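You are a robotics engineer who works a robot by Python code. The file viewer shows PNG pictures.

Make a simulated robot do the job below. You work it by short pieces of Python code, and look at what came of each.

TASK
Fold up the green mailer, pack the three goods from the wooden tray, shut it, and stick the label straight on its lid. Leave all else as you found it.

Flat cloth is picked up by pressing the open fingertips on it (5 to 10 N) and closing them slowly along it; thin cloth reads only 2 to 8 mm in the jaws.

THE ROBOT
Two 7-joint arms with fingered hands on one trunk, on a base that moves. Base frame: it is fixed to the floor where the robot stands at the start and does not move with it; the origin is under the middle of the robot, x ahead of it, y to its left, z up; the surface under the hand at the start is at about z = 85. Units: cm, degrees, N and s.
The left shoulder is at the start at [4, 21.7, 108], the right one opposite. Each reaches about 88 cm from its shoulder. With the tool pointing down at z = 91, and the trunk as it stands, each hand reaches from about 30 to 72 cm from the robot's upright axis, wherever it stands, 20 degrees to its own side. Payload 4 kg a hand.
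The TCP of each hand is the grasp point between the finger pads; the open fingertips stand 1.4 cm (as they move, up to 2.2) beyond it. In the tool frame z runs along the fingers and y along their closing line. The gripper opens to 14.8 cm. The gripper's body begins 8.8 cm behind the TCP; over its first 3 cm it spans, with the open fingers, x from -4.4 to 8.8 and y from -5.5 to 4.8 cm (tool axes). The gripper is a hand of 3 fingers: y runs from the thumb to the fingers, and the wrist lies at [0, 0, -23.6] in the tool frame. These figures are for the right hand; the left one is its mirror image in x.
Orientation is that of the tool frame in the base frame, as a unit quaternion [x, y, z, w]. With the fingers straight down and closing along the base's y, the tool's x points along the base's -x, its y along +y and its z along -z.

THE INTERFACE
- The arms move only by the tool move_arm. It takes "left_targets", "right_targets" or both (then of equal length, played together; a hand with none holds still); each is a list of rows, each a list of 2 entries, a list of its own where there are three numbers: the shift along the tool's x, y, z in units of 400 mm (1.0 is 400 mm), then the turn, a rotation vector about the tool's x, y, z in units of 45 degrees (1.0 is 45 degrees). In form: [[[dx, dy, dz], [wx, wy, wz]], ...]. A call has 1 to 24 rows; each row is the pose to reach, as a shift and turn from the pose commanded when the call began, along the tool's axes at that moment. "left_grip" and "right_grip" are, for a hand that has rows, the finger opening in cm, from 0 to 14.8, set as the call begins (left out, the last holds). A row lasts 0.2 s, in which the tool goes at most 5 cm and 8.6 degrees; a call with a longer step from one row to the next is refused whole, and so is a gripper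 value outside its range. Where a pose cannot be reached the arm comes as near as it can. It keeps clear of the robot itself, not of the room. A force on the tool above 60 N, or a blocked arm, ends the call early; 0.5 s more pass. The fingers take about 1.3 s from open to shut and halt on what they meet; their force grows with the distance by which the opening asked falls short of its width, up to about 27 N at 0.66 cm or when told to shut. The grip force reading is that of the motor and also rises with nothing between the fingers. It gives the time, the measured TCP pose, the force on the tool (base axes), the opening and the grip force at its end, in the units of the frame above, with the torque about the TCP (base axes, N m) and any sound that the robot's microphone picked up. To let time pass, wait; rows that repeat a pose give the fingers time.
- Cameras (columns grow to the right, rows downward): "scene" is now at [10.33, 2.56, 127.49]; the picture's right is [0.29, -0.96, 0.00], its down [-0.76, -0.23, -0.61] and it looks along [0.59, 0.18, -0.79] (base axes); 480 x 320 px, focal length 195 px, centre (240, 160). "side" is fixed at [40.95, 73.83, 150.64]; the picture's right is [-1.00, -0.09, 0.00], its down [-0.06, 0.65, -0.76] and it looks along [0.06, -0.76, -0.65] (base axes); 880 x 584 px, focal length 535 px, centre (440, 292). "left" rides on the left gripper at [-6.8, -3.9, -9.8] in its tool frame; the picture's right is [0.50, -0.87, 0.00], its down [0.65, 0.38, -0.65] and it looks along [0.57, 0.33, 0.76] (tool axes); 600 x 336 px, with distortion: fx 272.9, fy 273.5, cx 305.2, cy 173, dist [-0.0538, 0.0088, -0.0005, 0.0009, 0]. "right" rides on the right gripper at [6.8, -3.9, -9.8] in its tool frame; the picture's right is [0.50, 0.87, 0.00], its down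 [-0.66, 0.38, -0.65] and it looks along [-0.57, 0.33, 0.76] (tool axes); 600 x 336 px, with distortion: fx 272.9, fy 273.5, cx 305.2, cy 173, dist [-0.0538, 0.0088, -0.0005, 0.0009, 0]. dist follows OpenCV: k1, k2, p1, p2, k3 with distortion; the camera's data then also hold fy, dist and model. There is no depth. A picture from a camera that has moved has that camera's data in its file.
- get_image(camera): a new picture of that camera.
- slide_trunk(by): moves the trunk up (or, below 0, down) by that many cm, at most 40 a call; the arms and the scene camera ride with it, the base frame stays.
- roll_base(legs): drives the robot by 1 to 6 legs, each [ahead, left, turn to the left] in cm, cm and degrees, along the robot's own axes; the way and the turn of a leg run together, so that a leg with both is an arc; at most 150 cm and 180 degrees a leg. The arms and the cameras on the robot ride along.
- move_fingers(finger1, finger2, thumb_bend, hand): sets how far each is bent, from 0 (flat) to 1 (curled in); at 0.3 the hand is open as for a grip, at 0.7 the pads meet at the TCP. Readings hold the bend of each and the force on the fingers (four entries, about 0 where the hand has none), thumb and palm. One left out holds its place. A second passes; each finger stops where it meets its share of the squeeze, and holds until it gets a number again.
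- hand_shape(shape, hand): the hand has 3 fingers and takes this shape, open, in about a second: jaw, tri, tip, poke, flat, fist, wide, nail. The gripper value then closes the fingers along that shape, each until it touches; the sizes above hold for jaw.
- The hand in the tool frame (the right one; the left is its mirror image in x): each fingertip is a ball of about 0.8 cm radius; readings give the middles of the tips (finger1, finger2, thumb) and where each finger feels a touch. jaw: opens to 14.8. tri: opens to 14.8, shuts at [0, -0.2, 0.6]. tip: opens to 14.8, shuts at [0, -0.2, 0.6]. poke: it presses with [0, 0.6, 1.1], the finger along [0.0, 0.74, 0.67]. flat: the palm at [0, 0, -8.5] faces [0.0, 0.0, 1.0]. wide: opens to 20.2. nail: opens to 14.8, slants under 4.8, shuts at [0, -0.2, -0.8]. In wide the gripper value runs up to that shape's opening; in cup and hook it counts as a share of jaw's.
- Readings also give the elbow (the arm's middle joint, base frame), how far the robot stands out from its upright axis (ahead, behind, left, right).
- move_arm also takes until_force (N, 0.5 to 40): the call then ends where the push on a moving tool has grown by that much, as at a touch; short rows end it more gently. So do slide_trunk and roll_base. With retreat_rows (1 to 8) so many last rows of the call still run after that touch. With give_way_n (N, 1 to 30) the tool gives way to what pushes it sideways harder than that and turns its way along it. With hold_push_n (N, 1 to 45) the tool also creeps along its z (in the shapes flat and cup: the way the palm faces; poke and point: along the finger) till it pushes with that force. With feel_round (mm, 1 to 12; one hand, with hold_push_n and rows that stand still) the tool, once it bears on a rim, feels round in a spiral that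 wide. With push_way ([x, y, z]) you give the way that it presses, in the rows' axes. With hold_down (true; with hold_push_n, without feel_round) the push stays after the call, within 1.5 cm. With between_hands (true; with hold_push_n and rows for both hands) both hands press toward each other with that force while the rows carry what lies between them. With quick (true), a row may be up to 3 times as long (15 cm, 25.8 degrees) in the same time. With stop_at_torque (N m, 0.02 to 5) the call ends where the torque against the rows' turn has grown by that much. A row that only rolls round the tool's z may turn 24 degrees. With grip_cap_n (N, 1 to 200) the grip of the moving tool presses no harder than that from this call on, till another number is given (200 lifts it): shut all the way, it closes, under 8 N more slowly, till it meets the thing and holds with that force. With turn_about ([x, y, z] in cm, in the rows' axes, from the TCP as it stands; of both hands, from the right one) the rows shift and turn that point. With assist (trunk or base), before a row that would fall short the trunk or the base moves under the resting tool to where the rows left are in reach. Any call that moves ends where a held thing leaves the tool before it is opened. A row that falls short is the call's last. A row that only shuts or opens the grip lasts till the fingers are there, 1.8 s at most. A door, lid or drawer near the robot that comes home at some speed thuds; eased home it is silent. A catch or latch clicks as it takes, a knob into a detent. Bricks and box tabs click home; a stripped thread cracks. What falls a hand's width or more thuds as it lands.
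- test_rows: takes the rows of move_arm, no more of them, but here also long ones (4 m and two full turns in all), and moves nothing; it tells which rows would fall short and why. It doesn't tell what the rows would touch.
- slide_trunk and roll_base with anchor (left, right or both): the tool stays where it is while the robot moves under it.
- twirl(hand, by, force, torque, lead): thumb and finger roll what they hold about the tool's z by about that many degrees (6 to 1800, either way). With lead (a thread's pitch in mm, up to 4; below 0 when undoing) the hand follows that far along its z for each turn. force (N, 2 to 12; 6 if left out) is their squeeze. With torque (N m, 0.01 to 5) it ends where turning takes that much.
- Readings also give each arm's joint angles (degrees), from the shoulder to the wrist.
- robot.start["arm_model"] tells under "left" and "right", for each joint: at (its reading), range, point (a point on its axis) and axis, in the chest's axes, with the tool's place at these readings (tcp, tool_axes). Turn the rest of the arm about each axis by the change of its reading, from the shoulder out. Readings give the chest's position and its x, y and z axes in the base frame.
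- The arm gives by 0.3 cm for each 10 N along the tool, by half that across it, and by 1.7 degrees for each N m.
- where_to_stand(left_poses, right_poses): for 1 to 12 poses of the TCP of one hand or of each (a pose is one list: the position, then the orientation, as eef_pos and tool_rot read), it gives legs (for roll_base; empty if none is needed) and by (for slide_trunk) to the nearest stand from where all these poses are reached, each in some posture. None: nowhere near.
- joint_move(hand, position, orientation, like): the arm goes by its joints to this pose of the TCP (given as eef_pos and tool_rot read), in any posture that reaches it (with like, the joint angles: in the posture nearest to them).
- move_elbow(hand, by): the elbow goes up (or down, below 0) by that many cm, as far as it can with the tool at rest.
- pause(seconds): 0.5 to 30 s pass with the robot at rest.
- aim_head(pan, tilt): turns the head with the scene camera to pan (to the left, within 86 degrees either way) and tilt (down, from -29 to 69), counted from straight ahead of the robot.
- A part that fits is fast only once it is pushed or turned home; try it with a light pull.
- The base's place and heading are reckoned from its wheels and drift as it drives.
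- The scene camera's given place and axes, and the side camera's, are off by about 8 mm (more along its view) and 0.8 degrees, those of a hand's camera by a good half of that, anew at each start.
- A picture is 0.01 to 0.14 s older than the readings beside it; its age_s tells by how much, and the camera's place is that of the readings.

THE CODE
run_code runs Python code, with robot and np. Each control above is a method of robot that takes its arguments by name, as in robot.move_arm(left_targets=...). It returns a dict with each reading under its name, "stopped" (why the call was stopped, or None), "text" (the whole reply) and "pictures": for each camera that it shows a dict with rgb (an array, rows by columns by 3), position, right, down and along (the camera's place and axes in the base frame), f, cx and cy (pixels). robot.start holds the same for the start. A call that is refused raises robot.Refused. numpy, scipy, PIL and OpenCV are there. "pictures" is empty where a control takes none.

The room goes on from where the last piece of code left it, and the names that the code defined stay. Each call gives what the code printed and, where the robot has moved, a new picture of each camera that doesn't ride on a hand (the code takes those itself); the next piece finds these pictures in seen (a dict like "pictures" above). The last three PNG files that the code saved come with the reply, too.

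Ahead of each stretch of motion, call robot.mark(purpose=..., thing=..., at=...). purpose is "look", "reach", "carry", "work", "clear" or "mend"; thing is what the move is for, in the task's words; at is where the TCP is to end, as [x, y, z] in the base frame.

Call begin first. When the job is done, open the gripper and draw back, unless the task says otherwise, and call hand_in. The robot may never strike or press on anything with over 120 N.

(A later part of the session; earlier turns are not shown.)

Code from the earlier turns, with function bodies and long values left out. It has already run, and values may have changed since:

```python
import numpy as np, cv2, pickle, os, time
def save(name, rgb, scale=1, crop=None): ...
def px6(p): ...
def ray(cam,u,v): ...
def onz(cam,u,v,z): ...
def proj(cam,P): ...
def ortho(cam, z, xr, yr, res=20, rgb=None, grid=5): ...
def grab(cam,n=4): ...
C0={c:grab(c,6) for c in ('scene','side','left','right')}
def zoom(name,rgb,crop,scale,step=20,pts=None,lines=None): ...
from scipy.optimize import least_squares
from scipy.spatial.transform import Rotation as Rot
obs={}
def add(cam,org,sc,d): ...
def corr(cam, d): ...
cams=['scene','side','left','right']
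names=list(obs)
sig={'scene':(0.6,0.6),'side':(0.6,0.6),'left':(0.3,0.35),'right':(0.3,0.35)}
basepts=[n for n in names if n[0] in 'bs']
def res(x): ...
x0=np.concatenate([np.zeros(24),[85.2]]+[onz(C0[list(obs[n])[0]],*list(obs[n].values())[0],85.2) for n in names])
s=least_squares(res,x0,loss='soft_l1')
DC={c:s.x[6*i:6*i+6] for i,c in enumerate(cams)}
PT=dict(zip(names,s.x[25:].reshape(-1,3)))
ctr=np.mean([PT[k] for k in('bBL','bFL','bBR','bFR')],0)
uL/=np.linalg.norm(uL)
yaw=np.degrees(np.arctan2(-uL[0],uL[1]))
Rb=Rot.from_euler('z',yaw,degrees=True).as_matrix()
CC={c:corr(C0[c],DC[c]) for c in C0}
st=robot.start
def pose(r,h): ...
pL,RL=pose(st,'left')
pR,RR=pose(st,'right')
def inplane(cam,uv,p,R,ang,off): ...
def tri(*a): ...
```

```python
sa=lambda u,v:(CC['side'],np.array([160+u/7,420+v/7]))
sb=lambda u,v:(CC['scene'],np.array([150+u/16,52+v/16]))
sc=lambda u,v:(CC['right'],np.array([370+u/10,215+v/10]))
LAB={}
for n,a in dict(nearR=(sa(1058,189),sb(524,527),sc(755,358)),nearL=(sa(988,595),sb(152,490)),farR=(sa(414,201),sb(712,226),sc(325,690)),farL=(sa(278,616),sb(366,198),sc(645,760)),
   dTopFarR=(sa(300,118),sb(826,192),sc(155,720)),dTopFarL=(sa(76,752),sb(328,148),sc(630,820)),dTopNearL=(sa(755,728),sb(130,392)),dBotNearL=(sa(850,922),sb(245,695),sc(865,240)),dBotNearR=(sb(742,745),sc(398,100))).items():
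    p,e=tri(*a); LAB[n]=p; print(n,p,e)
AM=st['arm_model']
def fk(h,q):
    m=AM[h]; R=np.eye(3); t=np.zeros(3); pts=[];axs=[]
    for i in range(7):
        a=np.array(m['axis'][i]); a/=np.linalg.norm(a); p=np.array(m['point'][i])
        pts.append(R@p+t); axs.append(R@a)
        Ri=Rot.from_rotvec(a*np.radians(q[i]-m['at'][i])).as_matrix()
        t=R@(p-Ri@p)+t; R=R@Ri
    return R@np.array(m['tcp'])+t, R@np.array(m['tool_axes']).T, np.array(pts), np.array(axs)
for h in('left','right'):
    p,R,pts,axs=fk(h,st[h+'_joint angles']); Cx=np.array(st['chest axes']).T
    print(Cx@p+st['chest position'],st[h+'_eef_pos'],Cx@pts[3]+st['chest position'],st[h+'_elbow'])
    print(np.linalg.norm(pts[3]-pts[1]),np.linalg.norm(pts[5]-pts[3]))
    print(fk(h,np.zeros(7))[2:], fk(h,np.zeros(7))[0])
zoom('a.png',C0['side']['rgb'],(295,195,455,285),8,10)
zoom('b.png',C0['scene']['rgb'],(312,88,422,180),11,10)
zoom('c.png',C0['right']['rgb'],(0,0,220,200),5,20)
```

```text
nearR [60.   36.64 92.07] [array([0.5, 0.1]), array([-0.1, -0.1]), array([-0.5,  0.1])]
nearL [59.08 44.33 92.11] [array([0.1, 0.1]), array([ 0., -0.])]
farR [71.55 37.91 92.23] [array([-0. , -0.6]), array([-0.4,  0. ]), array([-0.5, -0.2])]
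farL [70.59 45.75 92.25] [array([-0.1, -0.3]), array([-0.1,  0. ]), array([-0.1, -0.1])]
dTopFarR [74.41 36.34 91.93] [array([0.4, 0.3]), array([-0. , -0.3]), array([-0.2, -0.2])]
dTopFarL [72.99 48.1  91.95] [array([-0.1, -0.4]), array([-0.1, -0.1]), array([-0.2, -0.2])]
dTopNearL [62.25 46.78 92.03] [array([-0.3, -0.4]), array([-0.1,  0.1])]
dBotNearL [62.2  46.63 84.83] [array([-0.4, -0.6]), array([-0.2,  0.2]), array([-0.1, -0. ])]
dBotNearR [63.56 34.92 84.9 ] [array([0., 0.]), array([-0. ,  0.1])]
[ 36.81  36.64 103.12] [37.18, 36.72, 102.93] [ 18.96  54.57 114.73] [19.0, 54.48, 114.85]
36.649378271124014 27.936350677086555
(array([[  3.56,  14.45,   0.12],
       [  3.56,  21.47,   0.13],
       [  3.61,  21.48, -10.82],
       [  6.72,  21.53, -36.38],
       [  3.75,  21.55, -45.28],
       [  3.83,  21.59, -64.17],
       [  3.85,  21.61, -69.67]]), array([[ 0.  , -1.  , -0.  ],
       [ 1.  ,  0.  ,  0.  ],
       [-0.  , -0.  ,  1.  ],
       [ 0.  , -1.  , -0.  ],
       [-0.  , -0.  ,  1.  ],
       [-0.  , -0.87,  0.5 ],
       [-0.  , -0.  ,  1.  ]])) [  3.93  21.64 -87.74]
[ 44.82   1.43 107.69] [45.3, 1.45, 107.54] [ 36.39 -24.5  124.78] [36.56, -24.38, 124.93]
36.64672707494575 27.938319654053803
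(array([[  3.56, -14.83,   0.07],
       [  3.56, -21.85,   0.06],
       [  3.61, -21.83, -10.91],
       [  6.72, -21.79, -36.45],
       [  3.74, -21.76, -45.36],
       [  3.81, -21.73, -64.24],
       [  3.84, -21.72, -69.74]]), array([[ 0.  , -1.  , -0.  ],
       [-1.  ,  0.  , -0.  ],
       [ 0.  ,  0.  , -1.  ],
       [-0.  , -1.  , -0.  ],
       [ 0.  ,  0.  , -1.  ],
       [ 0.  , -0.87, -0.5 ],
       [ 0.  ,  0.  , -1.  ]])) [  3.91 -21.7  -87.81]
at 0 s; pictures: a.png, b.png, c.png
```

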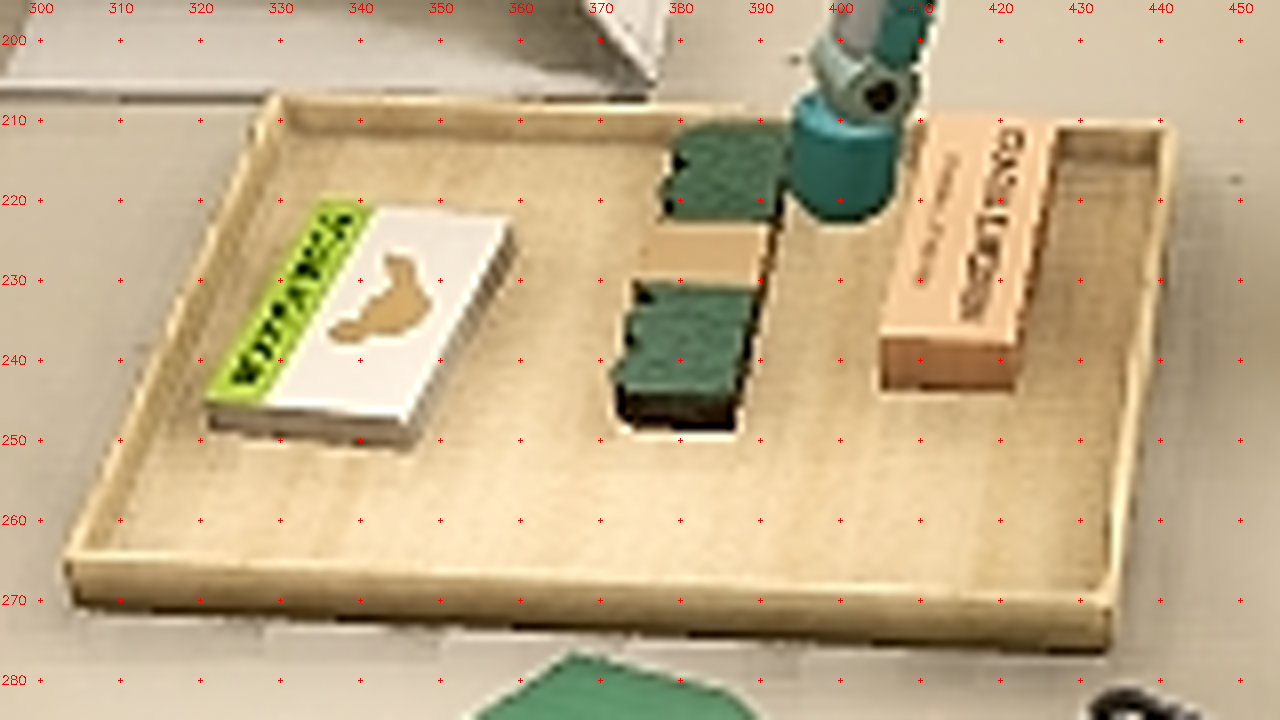

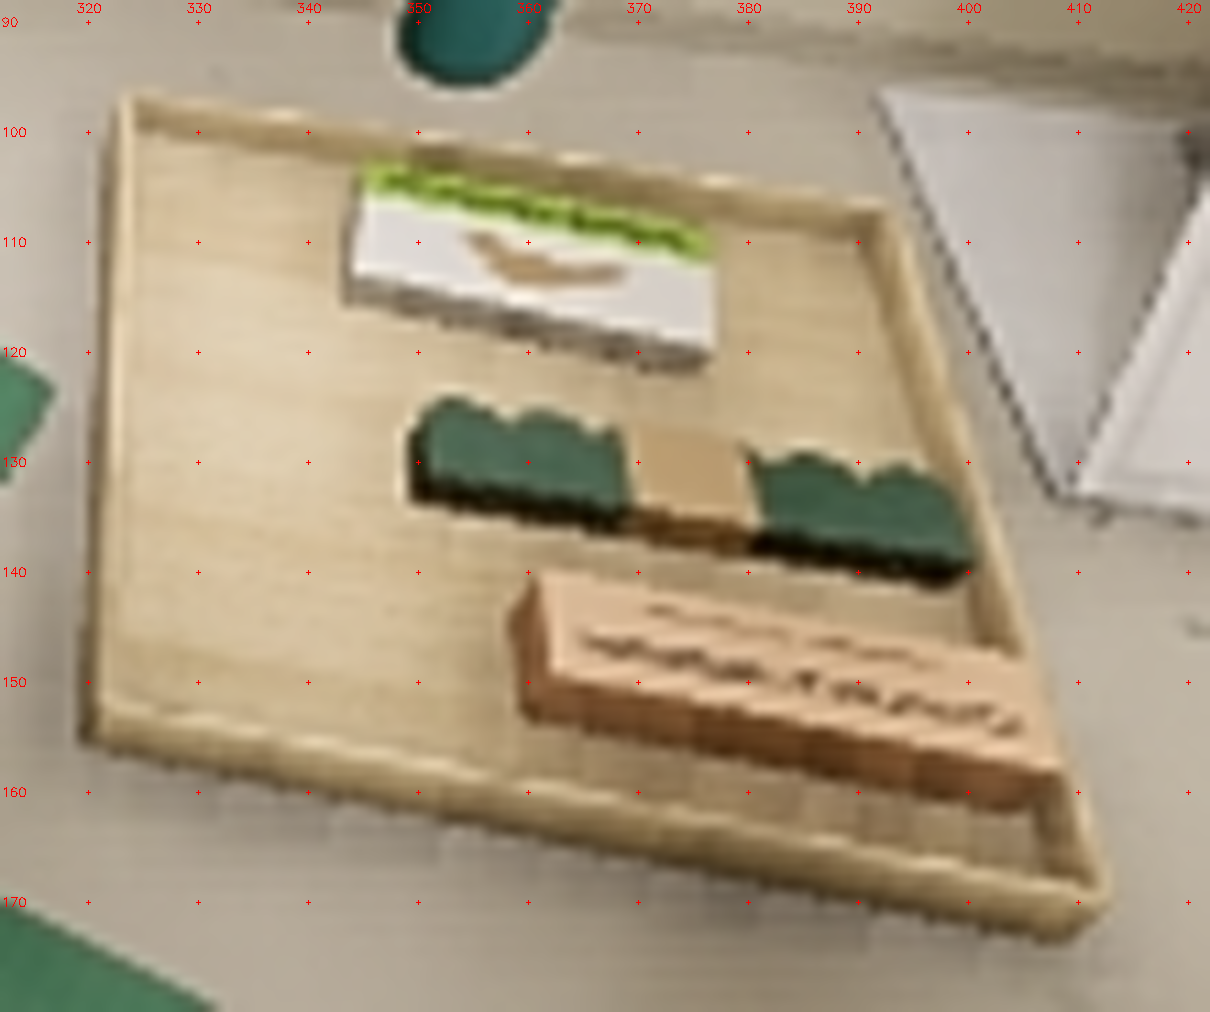

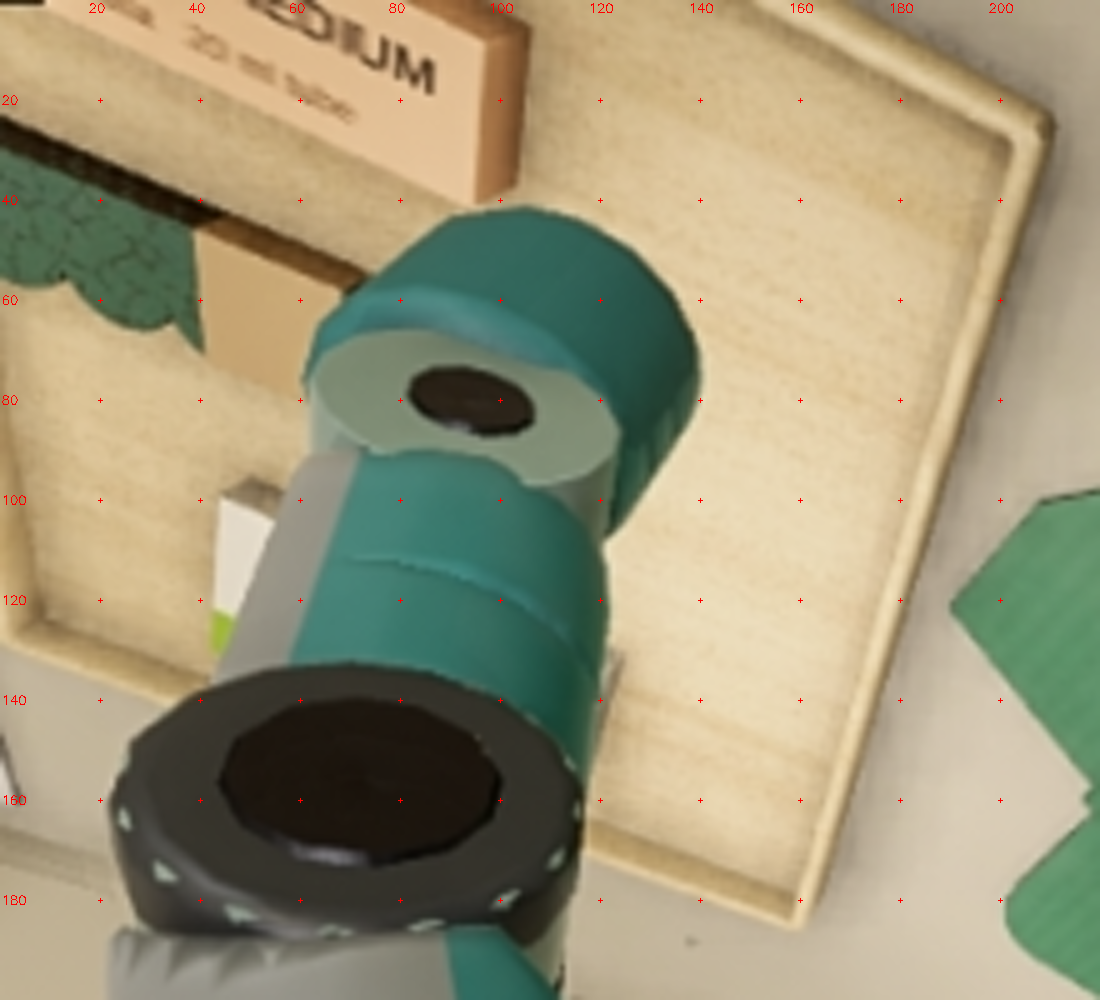

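```python
lib=r'''
import numpy as np, cv2
from scipy.spatial.transform import Rotation as Rot, Slerp
A=lambda *a: np.array(a,float)
def Rz(a): return Rot.from_euler('z',a,degrees=True).as_matrix()
def Rax(ax,a):
    ax=np.array(ax,float); return Rot.from_rotvec(ax/np.linalg.norm(ax)*np.radians(a)).as_matrix()
RD=np.diag([-1.,1,-1])
BOX={'c':A(43.40,15.59,84.78),'yaw':-16.3}
def W(*p):
    p=np.array(p[0] if len(p)==1 else p,float); return BOX['c']+p@Rz(BOX['yaw']).T
def B(p): return (np.array(p,float)-BOX['c'])@Rz(BOX['yaw'])
FA={'right':[30,150,270],'left':[150,30,270]}   # angle of finger1, finger2, thumb in the tool frame
def ori(h,f,az,laz=0,lean=0,laz2=0,lean2=0):
    """finger f stands at azimuth az (box frame); the wrist leans toward azimuth laz"""
    a0=180-FA[h][f]
    R=Rz(az-a0)@RD
    for la,lb in((laz,lean),(laz2,lean2)):
        if lb: R=Rax([-np.sin(np.radians(la)),np.cos(np.radians(la)),0],lb)@R
    return Rz(BOX['yaw'])@R
def at(pt_tool,p_world,R): return (np.array(p_world,float)-R@np.array(pt_tool,float),R)
LAST={'r':None}; CMD={}; LOG=[]
def meas(h):
    r=LAST['r']; return np.array(r[h+'_eef_pos'],float), Rot.from_quat(r[h+'_tool_rot']).as_matrix()
def tips(h):
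    p,R=meas(h); return p+np.array(LAST['r'][h+'_fingertips'])@R.T
def ang(R1,R2): return np.degrees(Rot.from_matrix(R1.T@R2).magnitude())
def rows(h,poses,start=None):
    p0,R0=CMD[h] if start is None else start
    return [[list(map(float,R0.T@(p-p0)/40)),list(map(float,Rot.from_matrix(R0.T@R).as_rotvec(degrees=True)/45))] for p,R in poses]
def dense(way,n=30):
    out=[way[0]]
    for (p0,R0),(p1,R1) in zip(way[:-1],way[1:]):
        rv=Rot.from_matrix(R0.T@R1).as_rotvec()
        m=max(2,int(np.ceil(max(np.linalg.norm(p1-p0)/0.15,np.degrees(np.linalg.norm(rv))/0.4))))
        for t in np.linspace(0,1,m+1)[1:]: out.append((p0+(p1-p0)*t,R0@Rot.from_rotvec(rv*t).as_matrix()))
    return out
def path(way,n=None,v=4.0,w=7.5,blend=0,ease=True):
    """rows through the waypoints (first one is the start), corners rounded"""
    d=dense(way)
    if blend:
        k=int(blend/0.15); P=np.array([x[0] for x in d]); Q=Rot.from_matrix([x[1] for x in d]).as_quat()
        for i in range(1,len(Q)):
            if Q[i]@Q[i-1]<0: Q[i]*=-1
        d2=[]
        for i in range(len(d)):
            j=min(k,i,len(d)-1-i); d2.append((P[i-j:i+j+1].mean(0),Rot.from_quat(Q[i-j:i+j+1].mean(0)).as_matrix()))
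        d=d2
    s=np.cumsum([0]+[max(np.linalg.norm(b[0]-a[0])/v,ang(a[1],b[1])/w,1e-9) for a,b in zip(d[:-1],d[1:])])
    if n is None: n=max(1,int(np.ceil(s[-1]))+(1 if ease and s[-1]>2 else 0))
    wt=np.ones(n)
    if ease and n>=4: wt[0]=wt[-1]=0.55
    T=np.cumsum(wt)/wt.sum()*s[-1]
    out=[]
    for t in T:
        i=min(len(d)-1,max(1,int(np.searchsorted(s,t)))); f=np.clip((t-s[i-1])/(s[i]-s[i-1]),0,1)
        out.append((d[i-1][0]+(d[i][0]-d[i-1][0])*f,d[i-1][1]@Rot.from_rotvec(Rot.from_matrix(d[i-1][1].T@d[i][1]).as_rotvec()*f).as_matrix()))
    return out
def both(wl,wr,**k):
    n=max(len(path(wl,**k)),len(path(wr,**k))); return path(wl,n=n,**k),path(wr,n=n,**k)
def show(r,hs=('left','right')):
    print('t',r.get('t'),'stopped:',r['stopped'])
    for h in hs:
        print(' ',h,'tcpB',B(r[h+'_eef_pos']),'F_B',np.array(r[h+'_ft_force'])@Rz(BOX['yaw']),'open',r[h+'_opening'],'gf',r[h+'_gripper_force'],'ff',r[h+'_finger forces'],'q',r[h+'_joint angles'])
        print('     tipsB',B(tips(h)).round(2).tolist())
    known=set(robot.start.keys())
    for k,v in r.items():
        if k not in known: print('  +',k,':',v)
    if r['stopped']: pass
def took(r,hs=('left','right'),quiet=False):
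    LAST['r']=r; LOG.append({k:v for k,v in r.items() if k!='pictures'})
    if not quiet: show(r,hs)
    return r
def move(left=None,right=None,lg=None,rg=None,quiet=False,**k):
    a=dict(k); hs=[]
    if left is not None: a['left_targets']=rows('left',left); hs.append('left')
    if right is not None: a['right_targets']=rows('right',right); hs.append('right')
    if lg is not None: a['left_grip']=lg
    if rg is not None: a['right_grip']=rg
    r=took(robot.move_arm(**a),hs,quiet)
    for h,P in(('left',left),('right',right)):
        if P is None: continue
        m=meas(h)
        if r['stopped'] or 'hold_push_n' in k or 'give_way_n' in k or np.linalg.norm(m[0]-P[-1][0])>0.8: CMD[h]=m
        else: CMD[h]=P[-1]
    return r
def test(left=None,right=None):
    a={}
    if left is not None: a['left_targets']=rows('left',left)
    if right is not None: a['right_targets']=rows('right',right)
    r=robot.test_rows(**a); print(r['text']); return r
def mark(purpose,thing,p): robot.mark(purpose=purpose,thing=thing,at=[round(float(x),1) for x in p])
def shift(pose,d): return (pose[0]+np.array(d,float),pose[1])
def shiftB(pose,*d): return (pose[0]+Rz(BOX['yaw'])@np.array(d,float),pose[1])
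'''
open('lib.py','w').write(lib); exec(lib)
LAST['r']=robot.start
for h in('left','right'): CMD[h]=meas(h)
def rtip(h,f,r,z): a=np.radians(FA[h][f]); return A(r*np.cos(a),r*np.sin(a),z)
RLn=ori('left',1,180,180,15)
Lpre=at(rtip('left',1,3.1,-0.5),W(-15.6,5.0,3.0),RLn)
RRh=ori('right',2,-90,-90,25)
Rpre=at([0,0,0.6],W(2,-6.5,3),RRh)
pl,pr=both([CMD['left'],Lpre],[CMD['right'],Rpre])
print(len(pl)); test(pl,pr)
print(Lpre[0],Rpre[0])
```

```text
7
left hand would fall short: row 6, 7 (row 6: joint 4 at its end (1 is at the shoulder); short by 3.0 cm and 3.0 degrees; the last pose is in reach with the trunk moved by -15.0 cm; with assist the robot looks for a place from which the rows are in reach)
left fingertips at the last pose, as now bent (base frame): [[38.7, 29.4, 88.7], [25.3, 25.9, 85.6], [34.7, 15.8, 88.7]]
right fingertips at the last pose, as now bent (base frame): [[37.5, 14.3, 89.6], [51.2, 10.3, 89.6], [41.2, 1.6, 84.4]]
[32.83 23.89 88.1 ] [43.42  8.55 88.32]
at 0 s; pictures: scene, side
```

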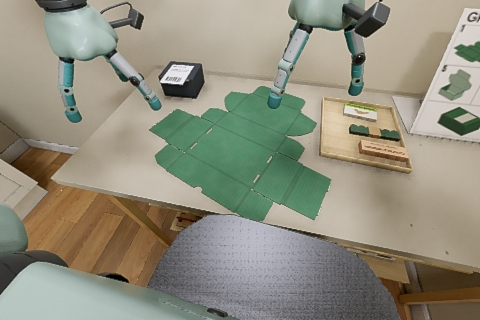

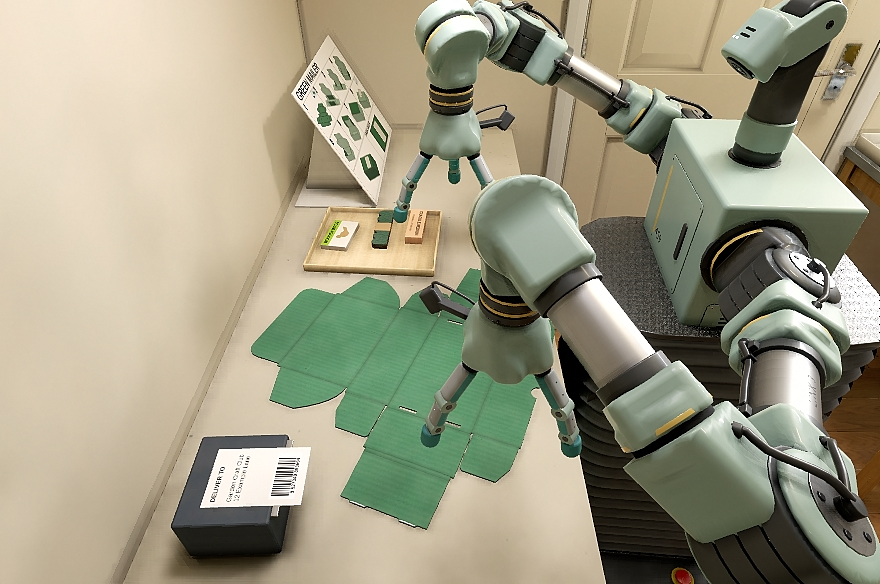

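```python
RLn=ori('left',1,180,180,10)
tipn=rtip('left',1,3.1,-0.5)
Lpre=at(tipn,W(-15.6,7.5,3.0),RLn)
RRh=ori('right',2,-90,-90,25)
Rpre=at([0,0,0.6],W(2,-6.5,3),RRh)
Rdn=at([0,0,0.6],W(2,-6.5,1.3),RRh)
pl,pr=both([CMD['left'],Lpre],[CMD['right'],Rpre])
for P in [(-15.6,7.5,0.9),(-14,7.5,0.9),(-12,7.5,4),(-8,7.5,6),(-3,7.5,6)]:
    pl.append(at(tipn,W(P),RLn)); pr.append(Rdn)
r=test(pl,pr); print({k:v for k,v in r.items() if k not in('pictures','text')})
```

```text
left hand would fall short: row 7, 8 (row 7: joint 4 at its end (1 is at the shoulder); short by 0.9 cm and 1.0 degrees; another posture of the arm reaches the last pose; with assist the robot looks for a place from which the rows are in reach)
left fingertips at the last pose, as now bent (base frame): [[51.5, 28.2, 91.1], [37.9, 24.8, 89.0], [47.6, 14.6, 91.1]]
right fingertips at the last pose, as now bent (base frame): [[37.5, 14.3, 87.9], [51.2, 10.3, 87.9], [41.3, 1.6, 82.7]]
{'stopped': None, 'left hand would fall short': 'row 7, 8 (row 7: joint 4 at its end (1 is at the shoulder); short by 0.9 cm and 1.0 degrees; another posture of the arm reaches the last pose; with assist the robot looks for a place from which the rows are in reach)', 'left fingertips at the last pose, as now bent (base frame)': [[51.5, 28.2, 91.1], [37.9, 24.8, 89.0], [47.6, 14.6, 91.1]], 'right fingertips at the last pose, as now bent (base frame)': [[37.5, 14.3, 87.9], [51.2, 10.3, 87.9], [41.3, 1.6, 82.7]]}
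at 0 s; pictures: scene, side
```

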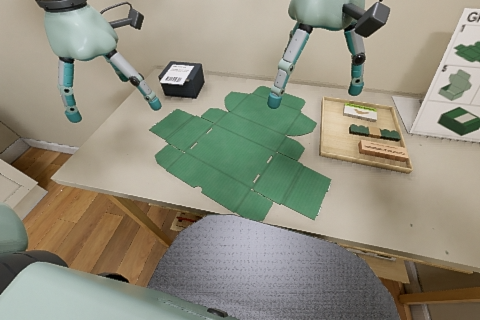

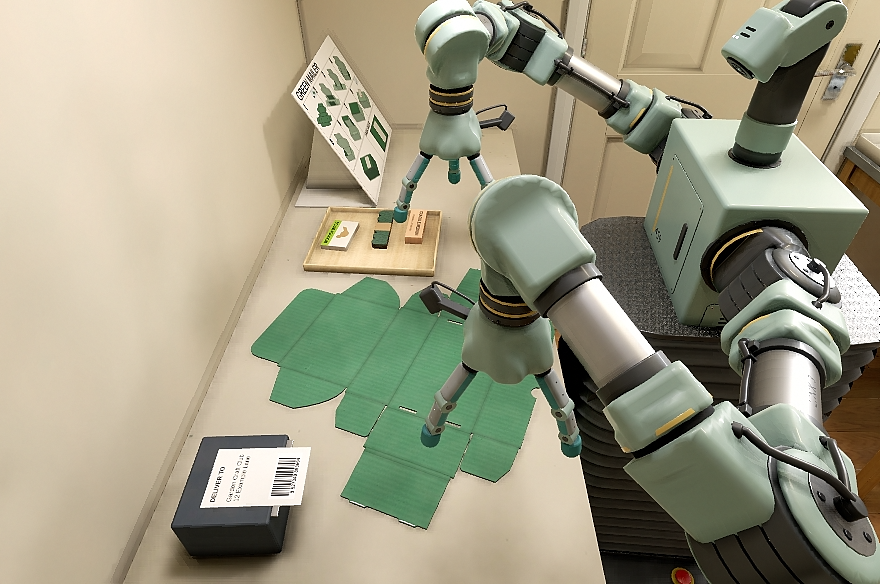

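```python
print(onz(CC['scene'],48,192,8),onz(CC['scene'],20,137,8))
mark('reach','green mailer',CMD['left'][0]+A(-5,9,0))
r=took(robot.roll_base(legs=[[-5,9,0]]))
print(r['robot x, y, heading'],r['chest position'])
for h in('left','right'): CMD[h]=meas(h); print(CMD[h][0])
```

```text
[ 34.78 147.79   8.  ] [ 69.44 215.61   8.  ]
t 2.1 stopped: None
  left tcpB [-19.21  25.88  18.3 ] F_B [-0.21  0.36  1.2 ] open 14.81 gf 0.1 ff [0.0, 0.1, 0.0, 0.0, 0.1, 0.1] q [113.1, 68.0, -81.3, 114.4, -129.4, 148.9, -99.5]
     tipsB [[-13.53, 31.79, 17.7], [-27.14, 27.85, 17.73], [-16.91, 18.05, 17.74]]
  right tcpB [-1.75 -5.71 22.69] F_B [ 0.14 -0.48  0.1 ] open 14.79 gf 0.1 ff [0.0, 0.0, 0.0, 0.0, 0.0, 0.0] q [117.2, 9.3, -86.0, 83.5, -108.0, 125.4, 123.8]
     tipsB [[-9.74, -3.75, 22.08], [3.95, 0.12, 22.01], [0.46, -13.63, 22.16]]
[-5.15, 9.13, -0.2] [-4.77, 9.37, 108.04]
[ 32.23  45.82 103.08]
[ 40.12  10.6  107.47]
at 2 s; pictures: scene, side
```

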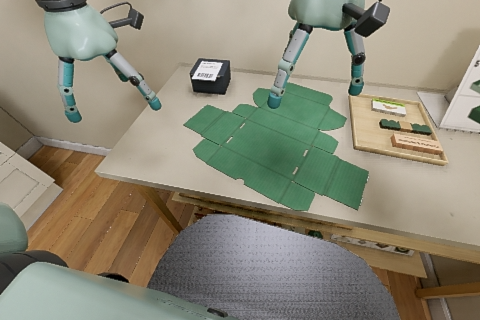

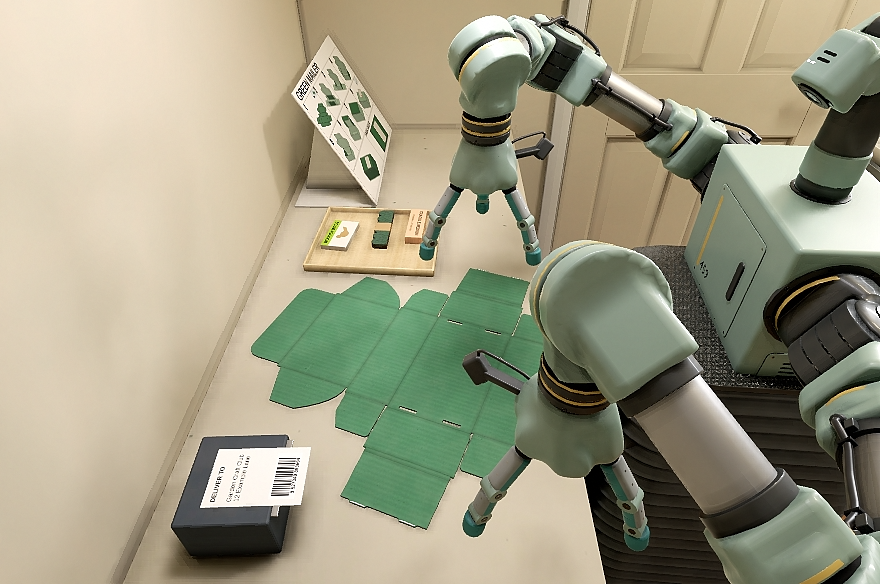

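```python
lib2=r'''
DIM=dict(hx=6.8,hy=10.75,fw=7.2,bw=7.4,lid=12.9,ly=9.85,tuck=6.4,ty=9.35,ow=7.35,strip=0.62,iw=7.42,ey=10.52,th=0.15)
ANG0=dict(F=0,Bk=0,eFL=0,eFR=0,eBL=0,eBR=0,oL=0,sL=0,iL=0,oR=0,sR=0,iR=0,lid=0,dL=0,dR=0,tuck=0)
def hinge(T,p,ax,a):
    R=Rax(ax,a); M=np.eye(4); M[:3,:3]=R; p=np.array(p,float); M[:3,3]=p-R@p; return T@M
def panels(an,box=None):
    a=dict(ANG0); a.update(an); D=DIM; z=D['th']*0.9; hx,hy=D['hx'],D['hy']
    b=box or BOX; T0=np.eye(4); T0[:3,:3]=Rz(b['yaw']); T0[:3,3]=b['c']
    out={}
    def put(n,T,pl):
        P=np.array([[x,y,z,1] for x,y in pl]); out[n]=((P@T.T)[:,:3],T)
    put('base',T0,[(-hx,-hy),(hx,-hy),(hx,hy),(-hx,hy)])
    TF=hinge(T0,[-hx,0,z],[0,1,0],a['F']); TB=hinge(T0,[hx,0,z],[0,-1,0],a['Bk'])
    put('F',TF,[(-hx,10.65),(-hx-D['fw'],10.65),(-hx-D['fw'],1.1),(-hx-D['fw']+0.8,0.8),(-hx-D['fw']+1.1,0),(-hx-D['fw']+0.8,-0.8),(-hx-D['fw'],-1.1),(-hx-D['fw'],-10.65),(-hx,-10.65)])
    xl=hx+D['bw']; put('Bk',TB,[(hx,10.65),(xl,10.65),(xl,-10.65),(hx,-10.65)])
    TL=hinge(TB,[xl,0,z],[0,-1,0],a['lid']); xt=xl+D['lid']
    put('lid',TL,[(xl,D['ly']),(xt,D['ly']),(xt,-D['ly']),(xl,-D['ly'])])
    TT=hinge(TL,[xt,0,z],[0,-1,0],a['tuck']); ty=D['ty']; xe=xt+D['tuck']
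    put('tuck',TT,[(xt,ty),(xe-2,ty),(xe-0.6,ty-0.6),(xe,ty-2),(xe,-ty+2),(xe-0.6,-ty+0.6),(xe-2,-ty),(xt,-ty)])
    for s,n in((1,'L'),(-1,'R')):
        for w,T,sx in(('F',TF,-1),('B',TB,1)):
            Te=hinge(T,[0,s*D['ey'],z],[s,0,0],a['e'+w+n])
            put('e'+w+n,Te,[(sx*x,s*y) for x,y in[(7.05,D['ey']),(7.15,16.4),(7.6,16.92),(12.24,16.92),(13.58,14.38),(13.58,D['ey'])]])
        Td=hinge(TL,[0,s*D['ly'],z],[s,0,0],a['d'+n])
        put('d'+n,Td,[(x,s*y) for x,y in[(xl+0.15,D['ly']),(14.8,11.5),(16.0,13.3),(17.8,15.0),(19.9,16.27),(24.3,16.27),(xt-0.35,D['ly'])]])
        y1=hy+D['ow']; y2=y1+D['strip']; y3=y2+D['iw']
        To=hinge(T0,[0,s*hy,z],[s,0,0],a['o'+n]); Ts=hinge(To,[0,s*y1,z],[s,0,0],a['s'+n]); Ti=hinge(Ts,[0,s*y2,z],[s,0,0],a['i'+n])
        put('o'+n,To,[(-6.85,s*hy),(6.85,s*hy),(6.85,s*y1),(-6.85,s*y1)])
        put('s'+n,Ts,[(-6.3,s*y1),(6.3,s*y1),(6.3,s*y2),(-6.3,s*y2)])
        put('i'+n,Ti,[(-6.1,s*y2),(6.1,s*y2),(6.1,s*y3),(-6.1,s*y3)])
    return out
def outline(cam,an,box=None,only=None):
    L=[]
    for n,(P,T) in panels(an,box).items():
        if only and n not in only: continue
        Q=np.concatenate([np.linspace(P[i],P[(i+1)%len(P)],8) for i in range(len(P))])
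        if ((Q-cam['position'])@cam['along']).min()<1: continue
        uv=proj(cam,Q)
        if np.abs(uv).max()<2500: L.append(uv)
    return L
def cam(c,n=3):
    p=grab(c,n); return corr(p,DC[c])
def autocrop(c,m=12,an=None):
    uv=np.concatenate(outline(c,ANG if an is None else an)); h,w=c['rgb'].shape[:2]
    return (max(0,int(uv[:,0].min())-m),max(0,int(uv[:,1].min())-m),min(w,int(uv[:,0].max())+m),min(h,int(uv[:,1].max())+m))
def view(name,c,an=None,crop=None,lines=True,size=1200,step=20,only=None,pts=None):
    an=ANG if an is None else an
    if crop is None: crop=autocrop(c,an=an) if 'dist' not in c else (0,0,600,336)
    sc=max(1,int(size/max(crop[2]-crop[0],crop[3]-crop[1])))
    zoom(name,c['rgb'],crop,sc,step,lines=outline(c,an,only=only) if lines else None,pts=pts); print(name,'crop',crop,'scale',sc)
'''
open('lib2.py','w').write(lib2); exec(lib2)
ANG=dict(ANG0)
C1={c:cam(c,4) for c in('side','scene','right','left')}
view('a.png',C1['side']); view('b.png',C1['scene']); view('c.png',C1['right'])
```

```text
a.png crop (240, 256, 566, 540) scale 3
b.png crop (171, 70, 380, 222) scale 5
c.png crop (0, 0, 600, 336) scale 2
at 2 s; pictures: a.png, b.png, c.png
```

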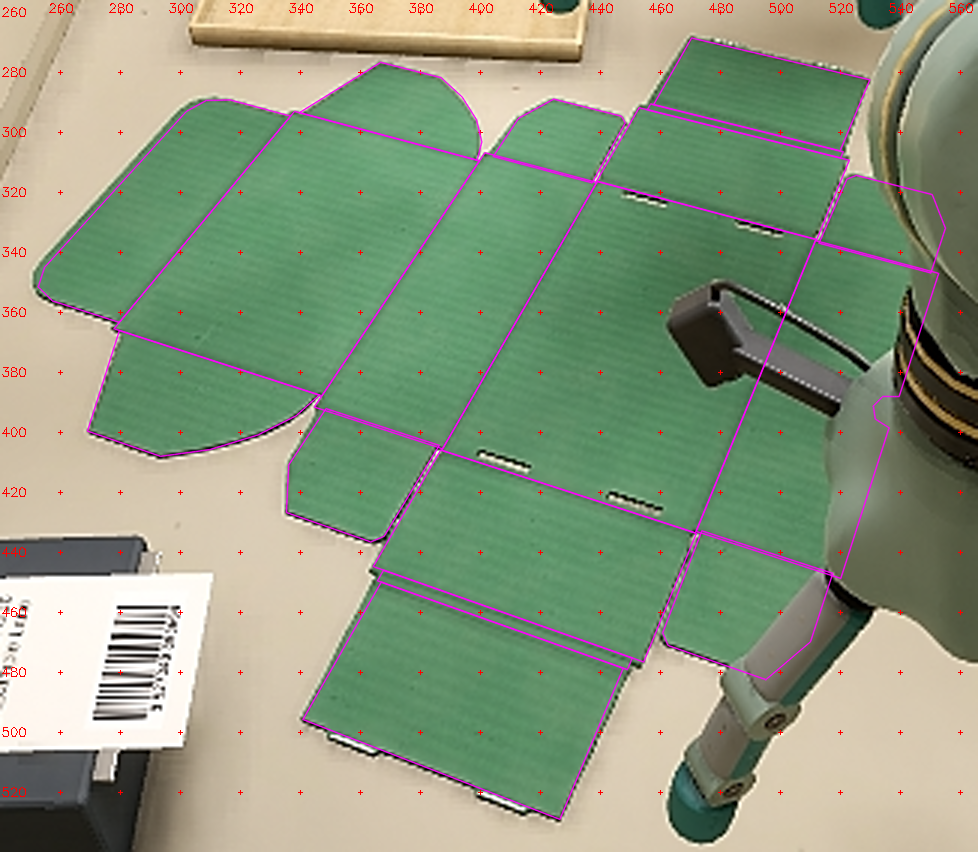

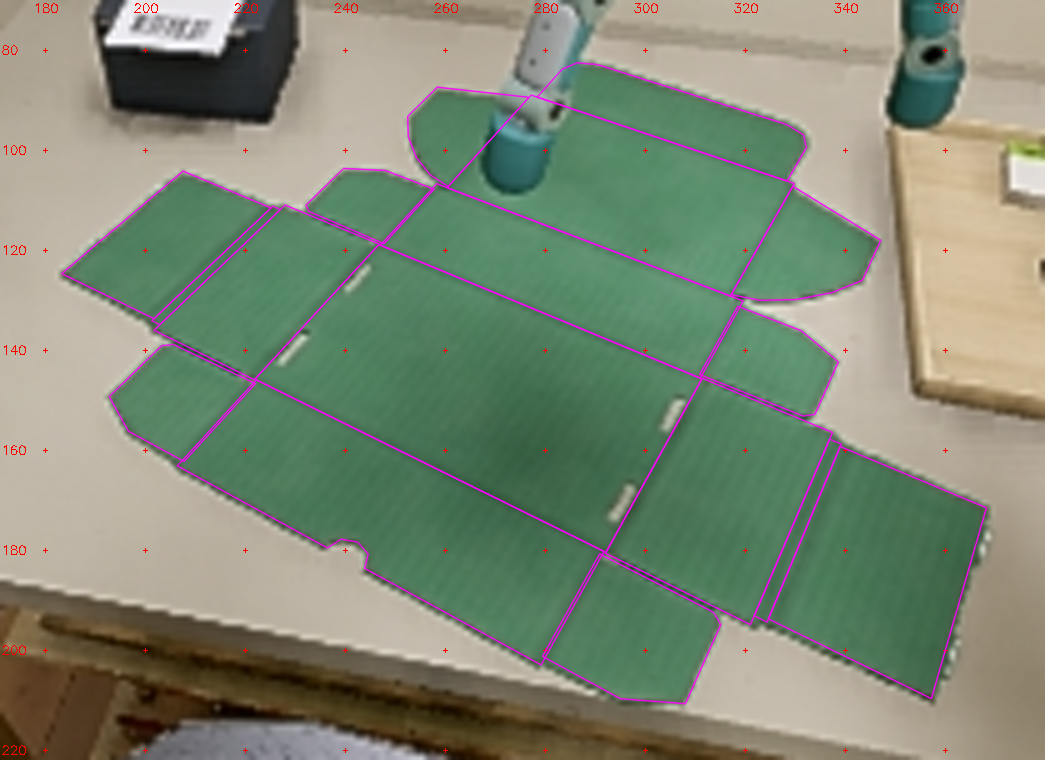

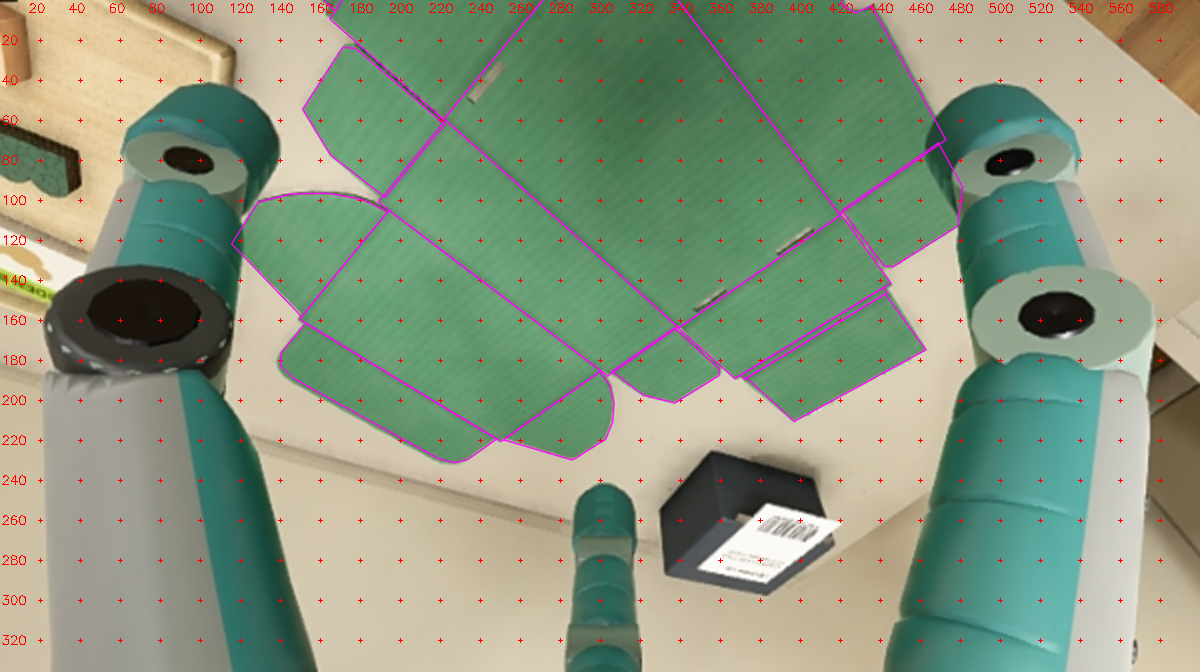

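```python
DIM['tuck']=6.55
RLn=ori('left',1,180,180,12)
tipn=rtip('left',1,3.0,-0.5)
Lpre=at(tipn,W(-15.6,6.5,2.8),RLn)
RRh=ori('right',2,-90,-90,25)
Rpre=at([0,0,0.6],W(2,-6.5,2.8),RRh)
Lvia=(Lpre[0]+A(0,3,5),RLn); Rvia=(Rpre[0]+A(0,0,5),RRh)
pl=path([CMD['left'],Lvia,Lpre],n=11,blend=3); pr=path([CMD['right'],Rvia,Rpre],n=11,blend=3)
t=test(pl,pr)
if 'short' not in t['text']:
    mark('reach','green mailer',Lpre[0])
    took(robot.hand_shape(shape='nail',hand='left'),('left',),quiet=True); print(LAST['r']['left_fingertips'],LAST['r']['left_opening'])
    r=move(pl,pr,lg=4.4,rg=0.6)
    print(r['left_fingertips'],r['left_bend'],r['right_fingertips'],r['right_bend'])
    C1={c:cam(c,3) for c in('side','scene','right','left')}
    view('a.png',C1['left']); view('b.png',C1['right']); view('c.png',C1['side'],crop=(380,230,620,460),lines=False)
```

```text
every row is in reach
left fingertips at the last pose, as now bent (base frame): [[38.9, 30.9, 88.0], [25.4, 27.4, 85.4], [35.0, 17.2, 88.0]]
right fingertips at the last pose, as now bent (base frame): [[37.6, 14.2, 89.5], [51.2, 10.3, 89.5], [41.3, 1.5, 84.3]]
[[-7.1, 4.09, 0.58], [7.07, 4.11, 0.58], [-0.02, -8.16, 0.58]] 14.81
t 6.7 stopped: None
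  left tcpB [-12.86   6.21   3.01] F_B [-0.46  0.49  0.  ] open 4.24 gf 0.0 ff [0.1, 0.0, 0.0, 0.0, 0.1, 0.0] q [80.0, 42.7, -68.3, 139.0, -142.4, 129.0, -29.9]
     tipsB [[-11.58, 8.77, 4.11], [-15.97, 6.32, 3.15], [-11.55, 3.58, 4.11]]
  right tcpB [ 1.97 -6.92  3.57] F_B [ 0.38  0.11 -0.4 ] open 0.57 gf 0.1 ff [0.1, 0.1, 0.0, 0.1, 0.0, 0.1] q [82.3, 28.2, -74.5, 109.2, -123.7, 93.9, 157.4]
     tipsB [[1.22, -6.28, 3.29], [2.73, -6.18, 3.34], [2.09, -7.58, 2.63]]
  + left joints allow a turn about the tool's z of : [170.0, -220.0]
  + right joints allow a turn about the tool's z of : [40.0, -340.0]
[[-2.56, 1.48, -0.8], [2.55, 1.6, -0.79], [0.0, -3.03, -0.8]] [0.62, 0.62, 0.51] [[0.75, 0.47, 0.52], [-0.76, 0.57, 0.53], [-0.11, -0.99, 0.58]] [0.69, 0.69, 0.68]
a.png crop (0, 0, 600, 336) scale 2
b.png crop (0, 0, 600, 336) scale 2
c.png crop (380, 230, 620, 460) scale 5
at 7 s; pictures: scene, side, a.png, b.png, c.png
```

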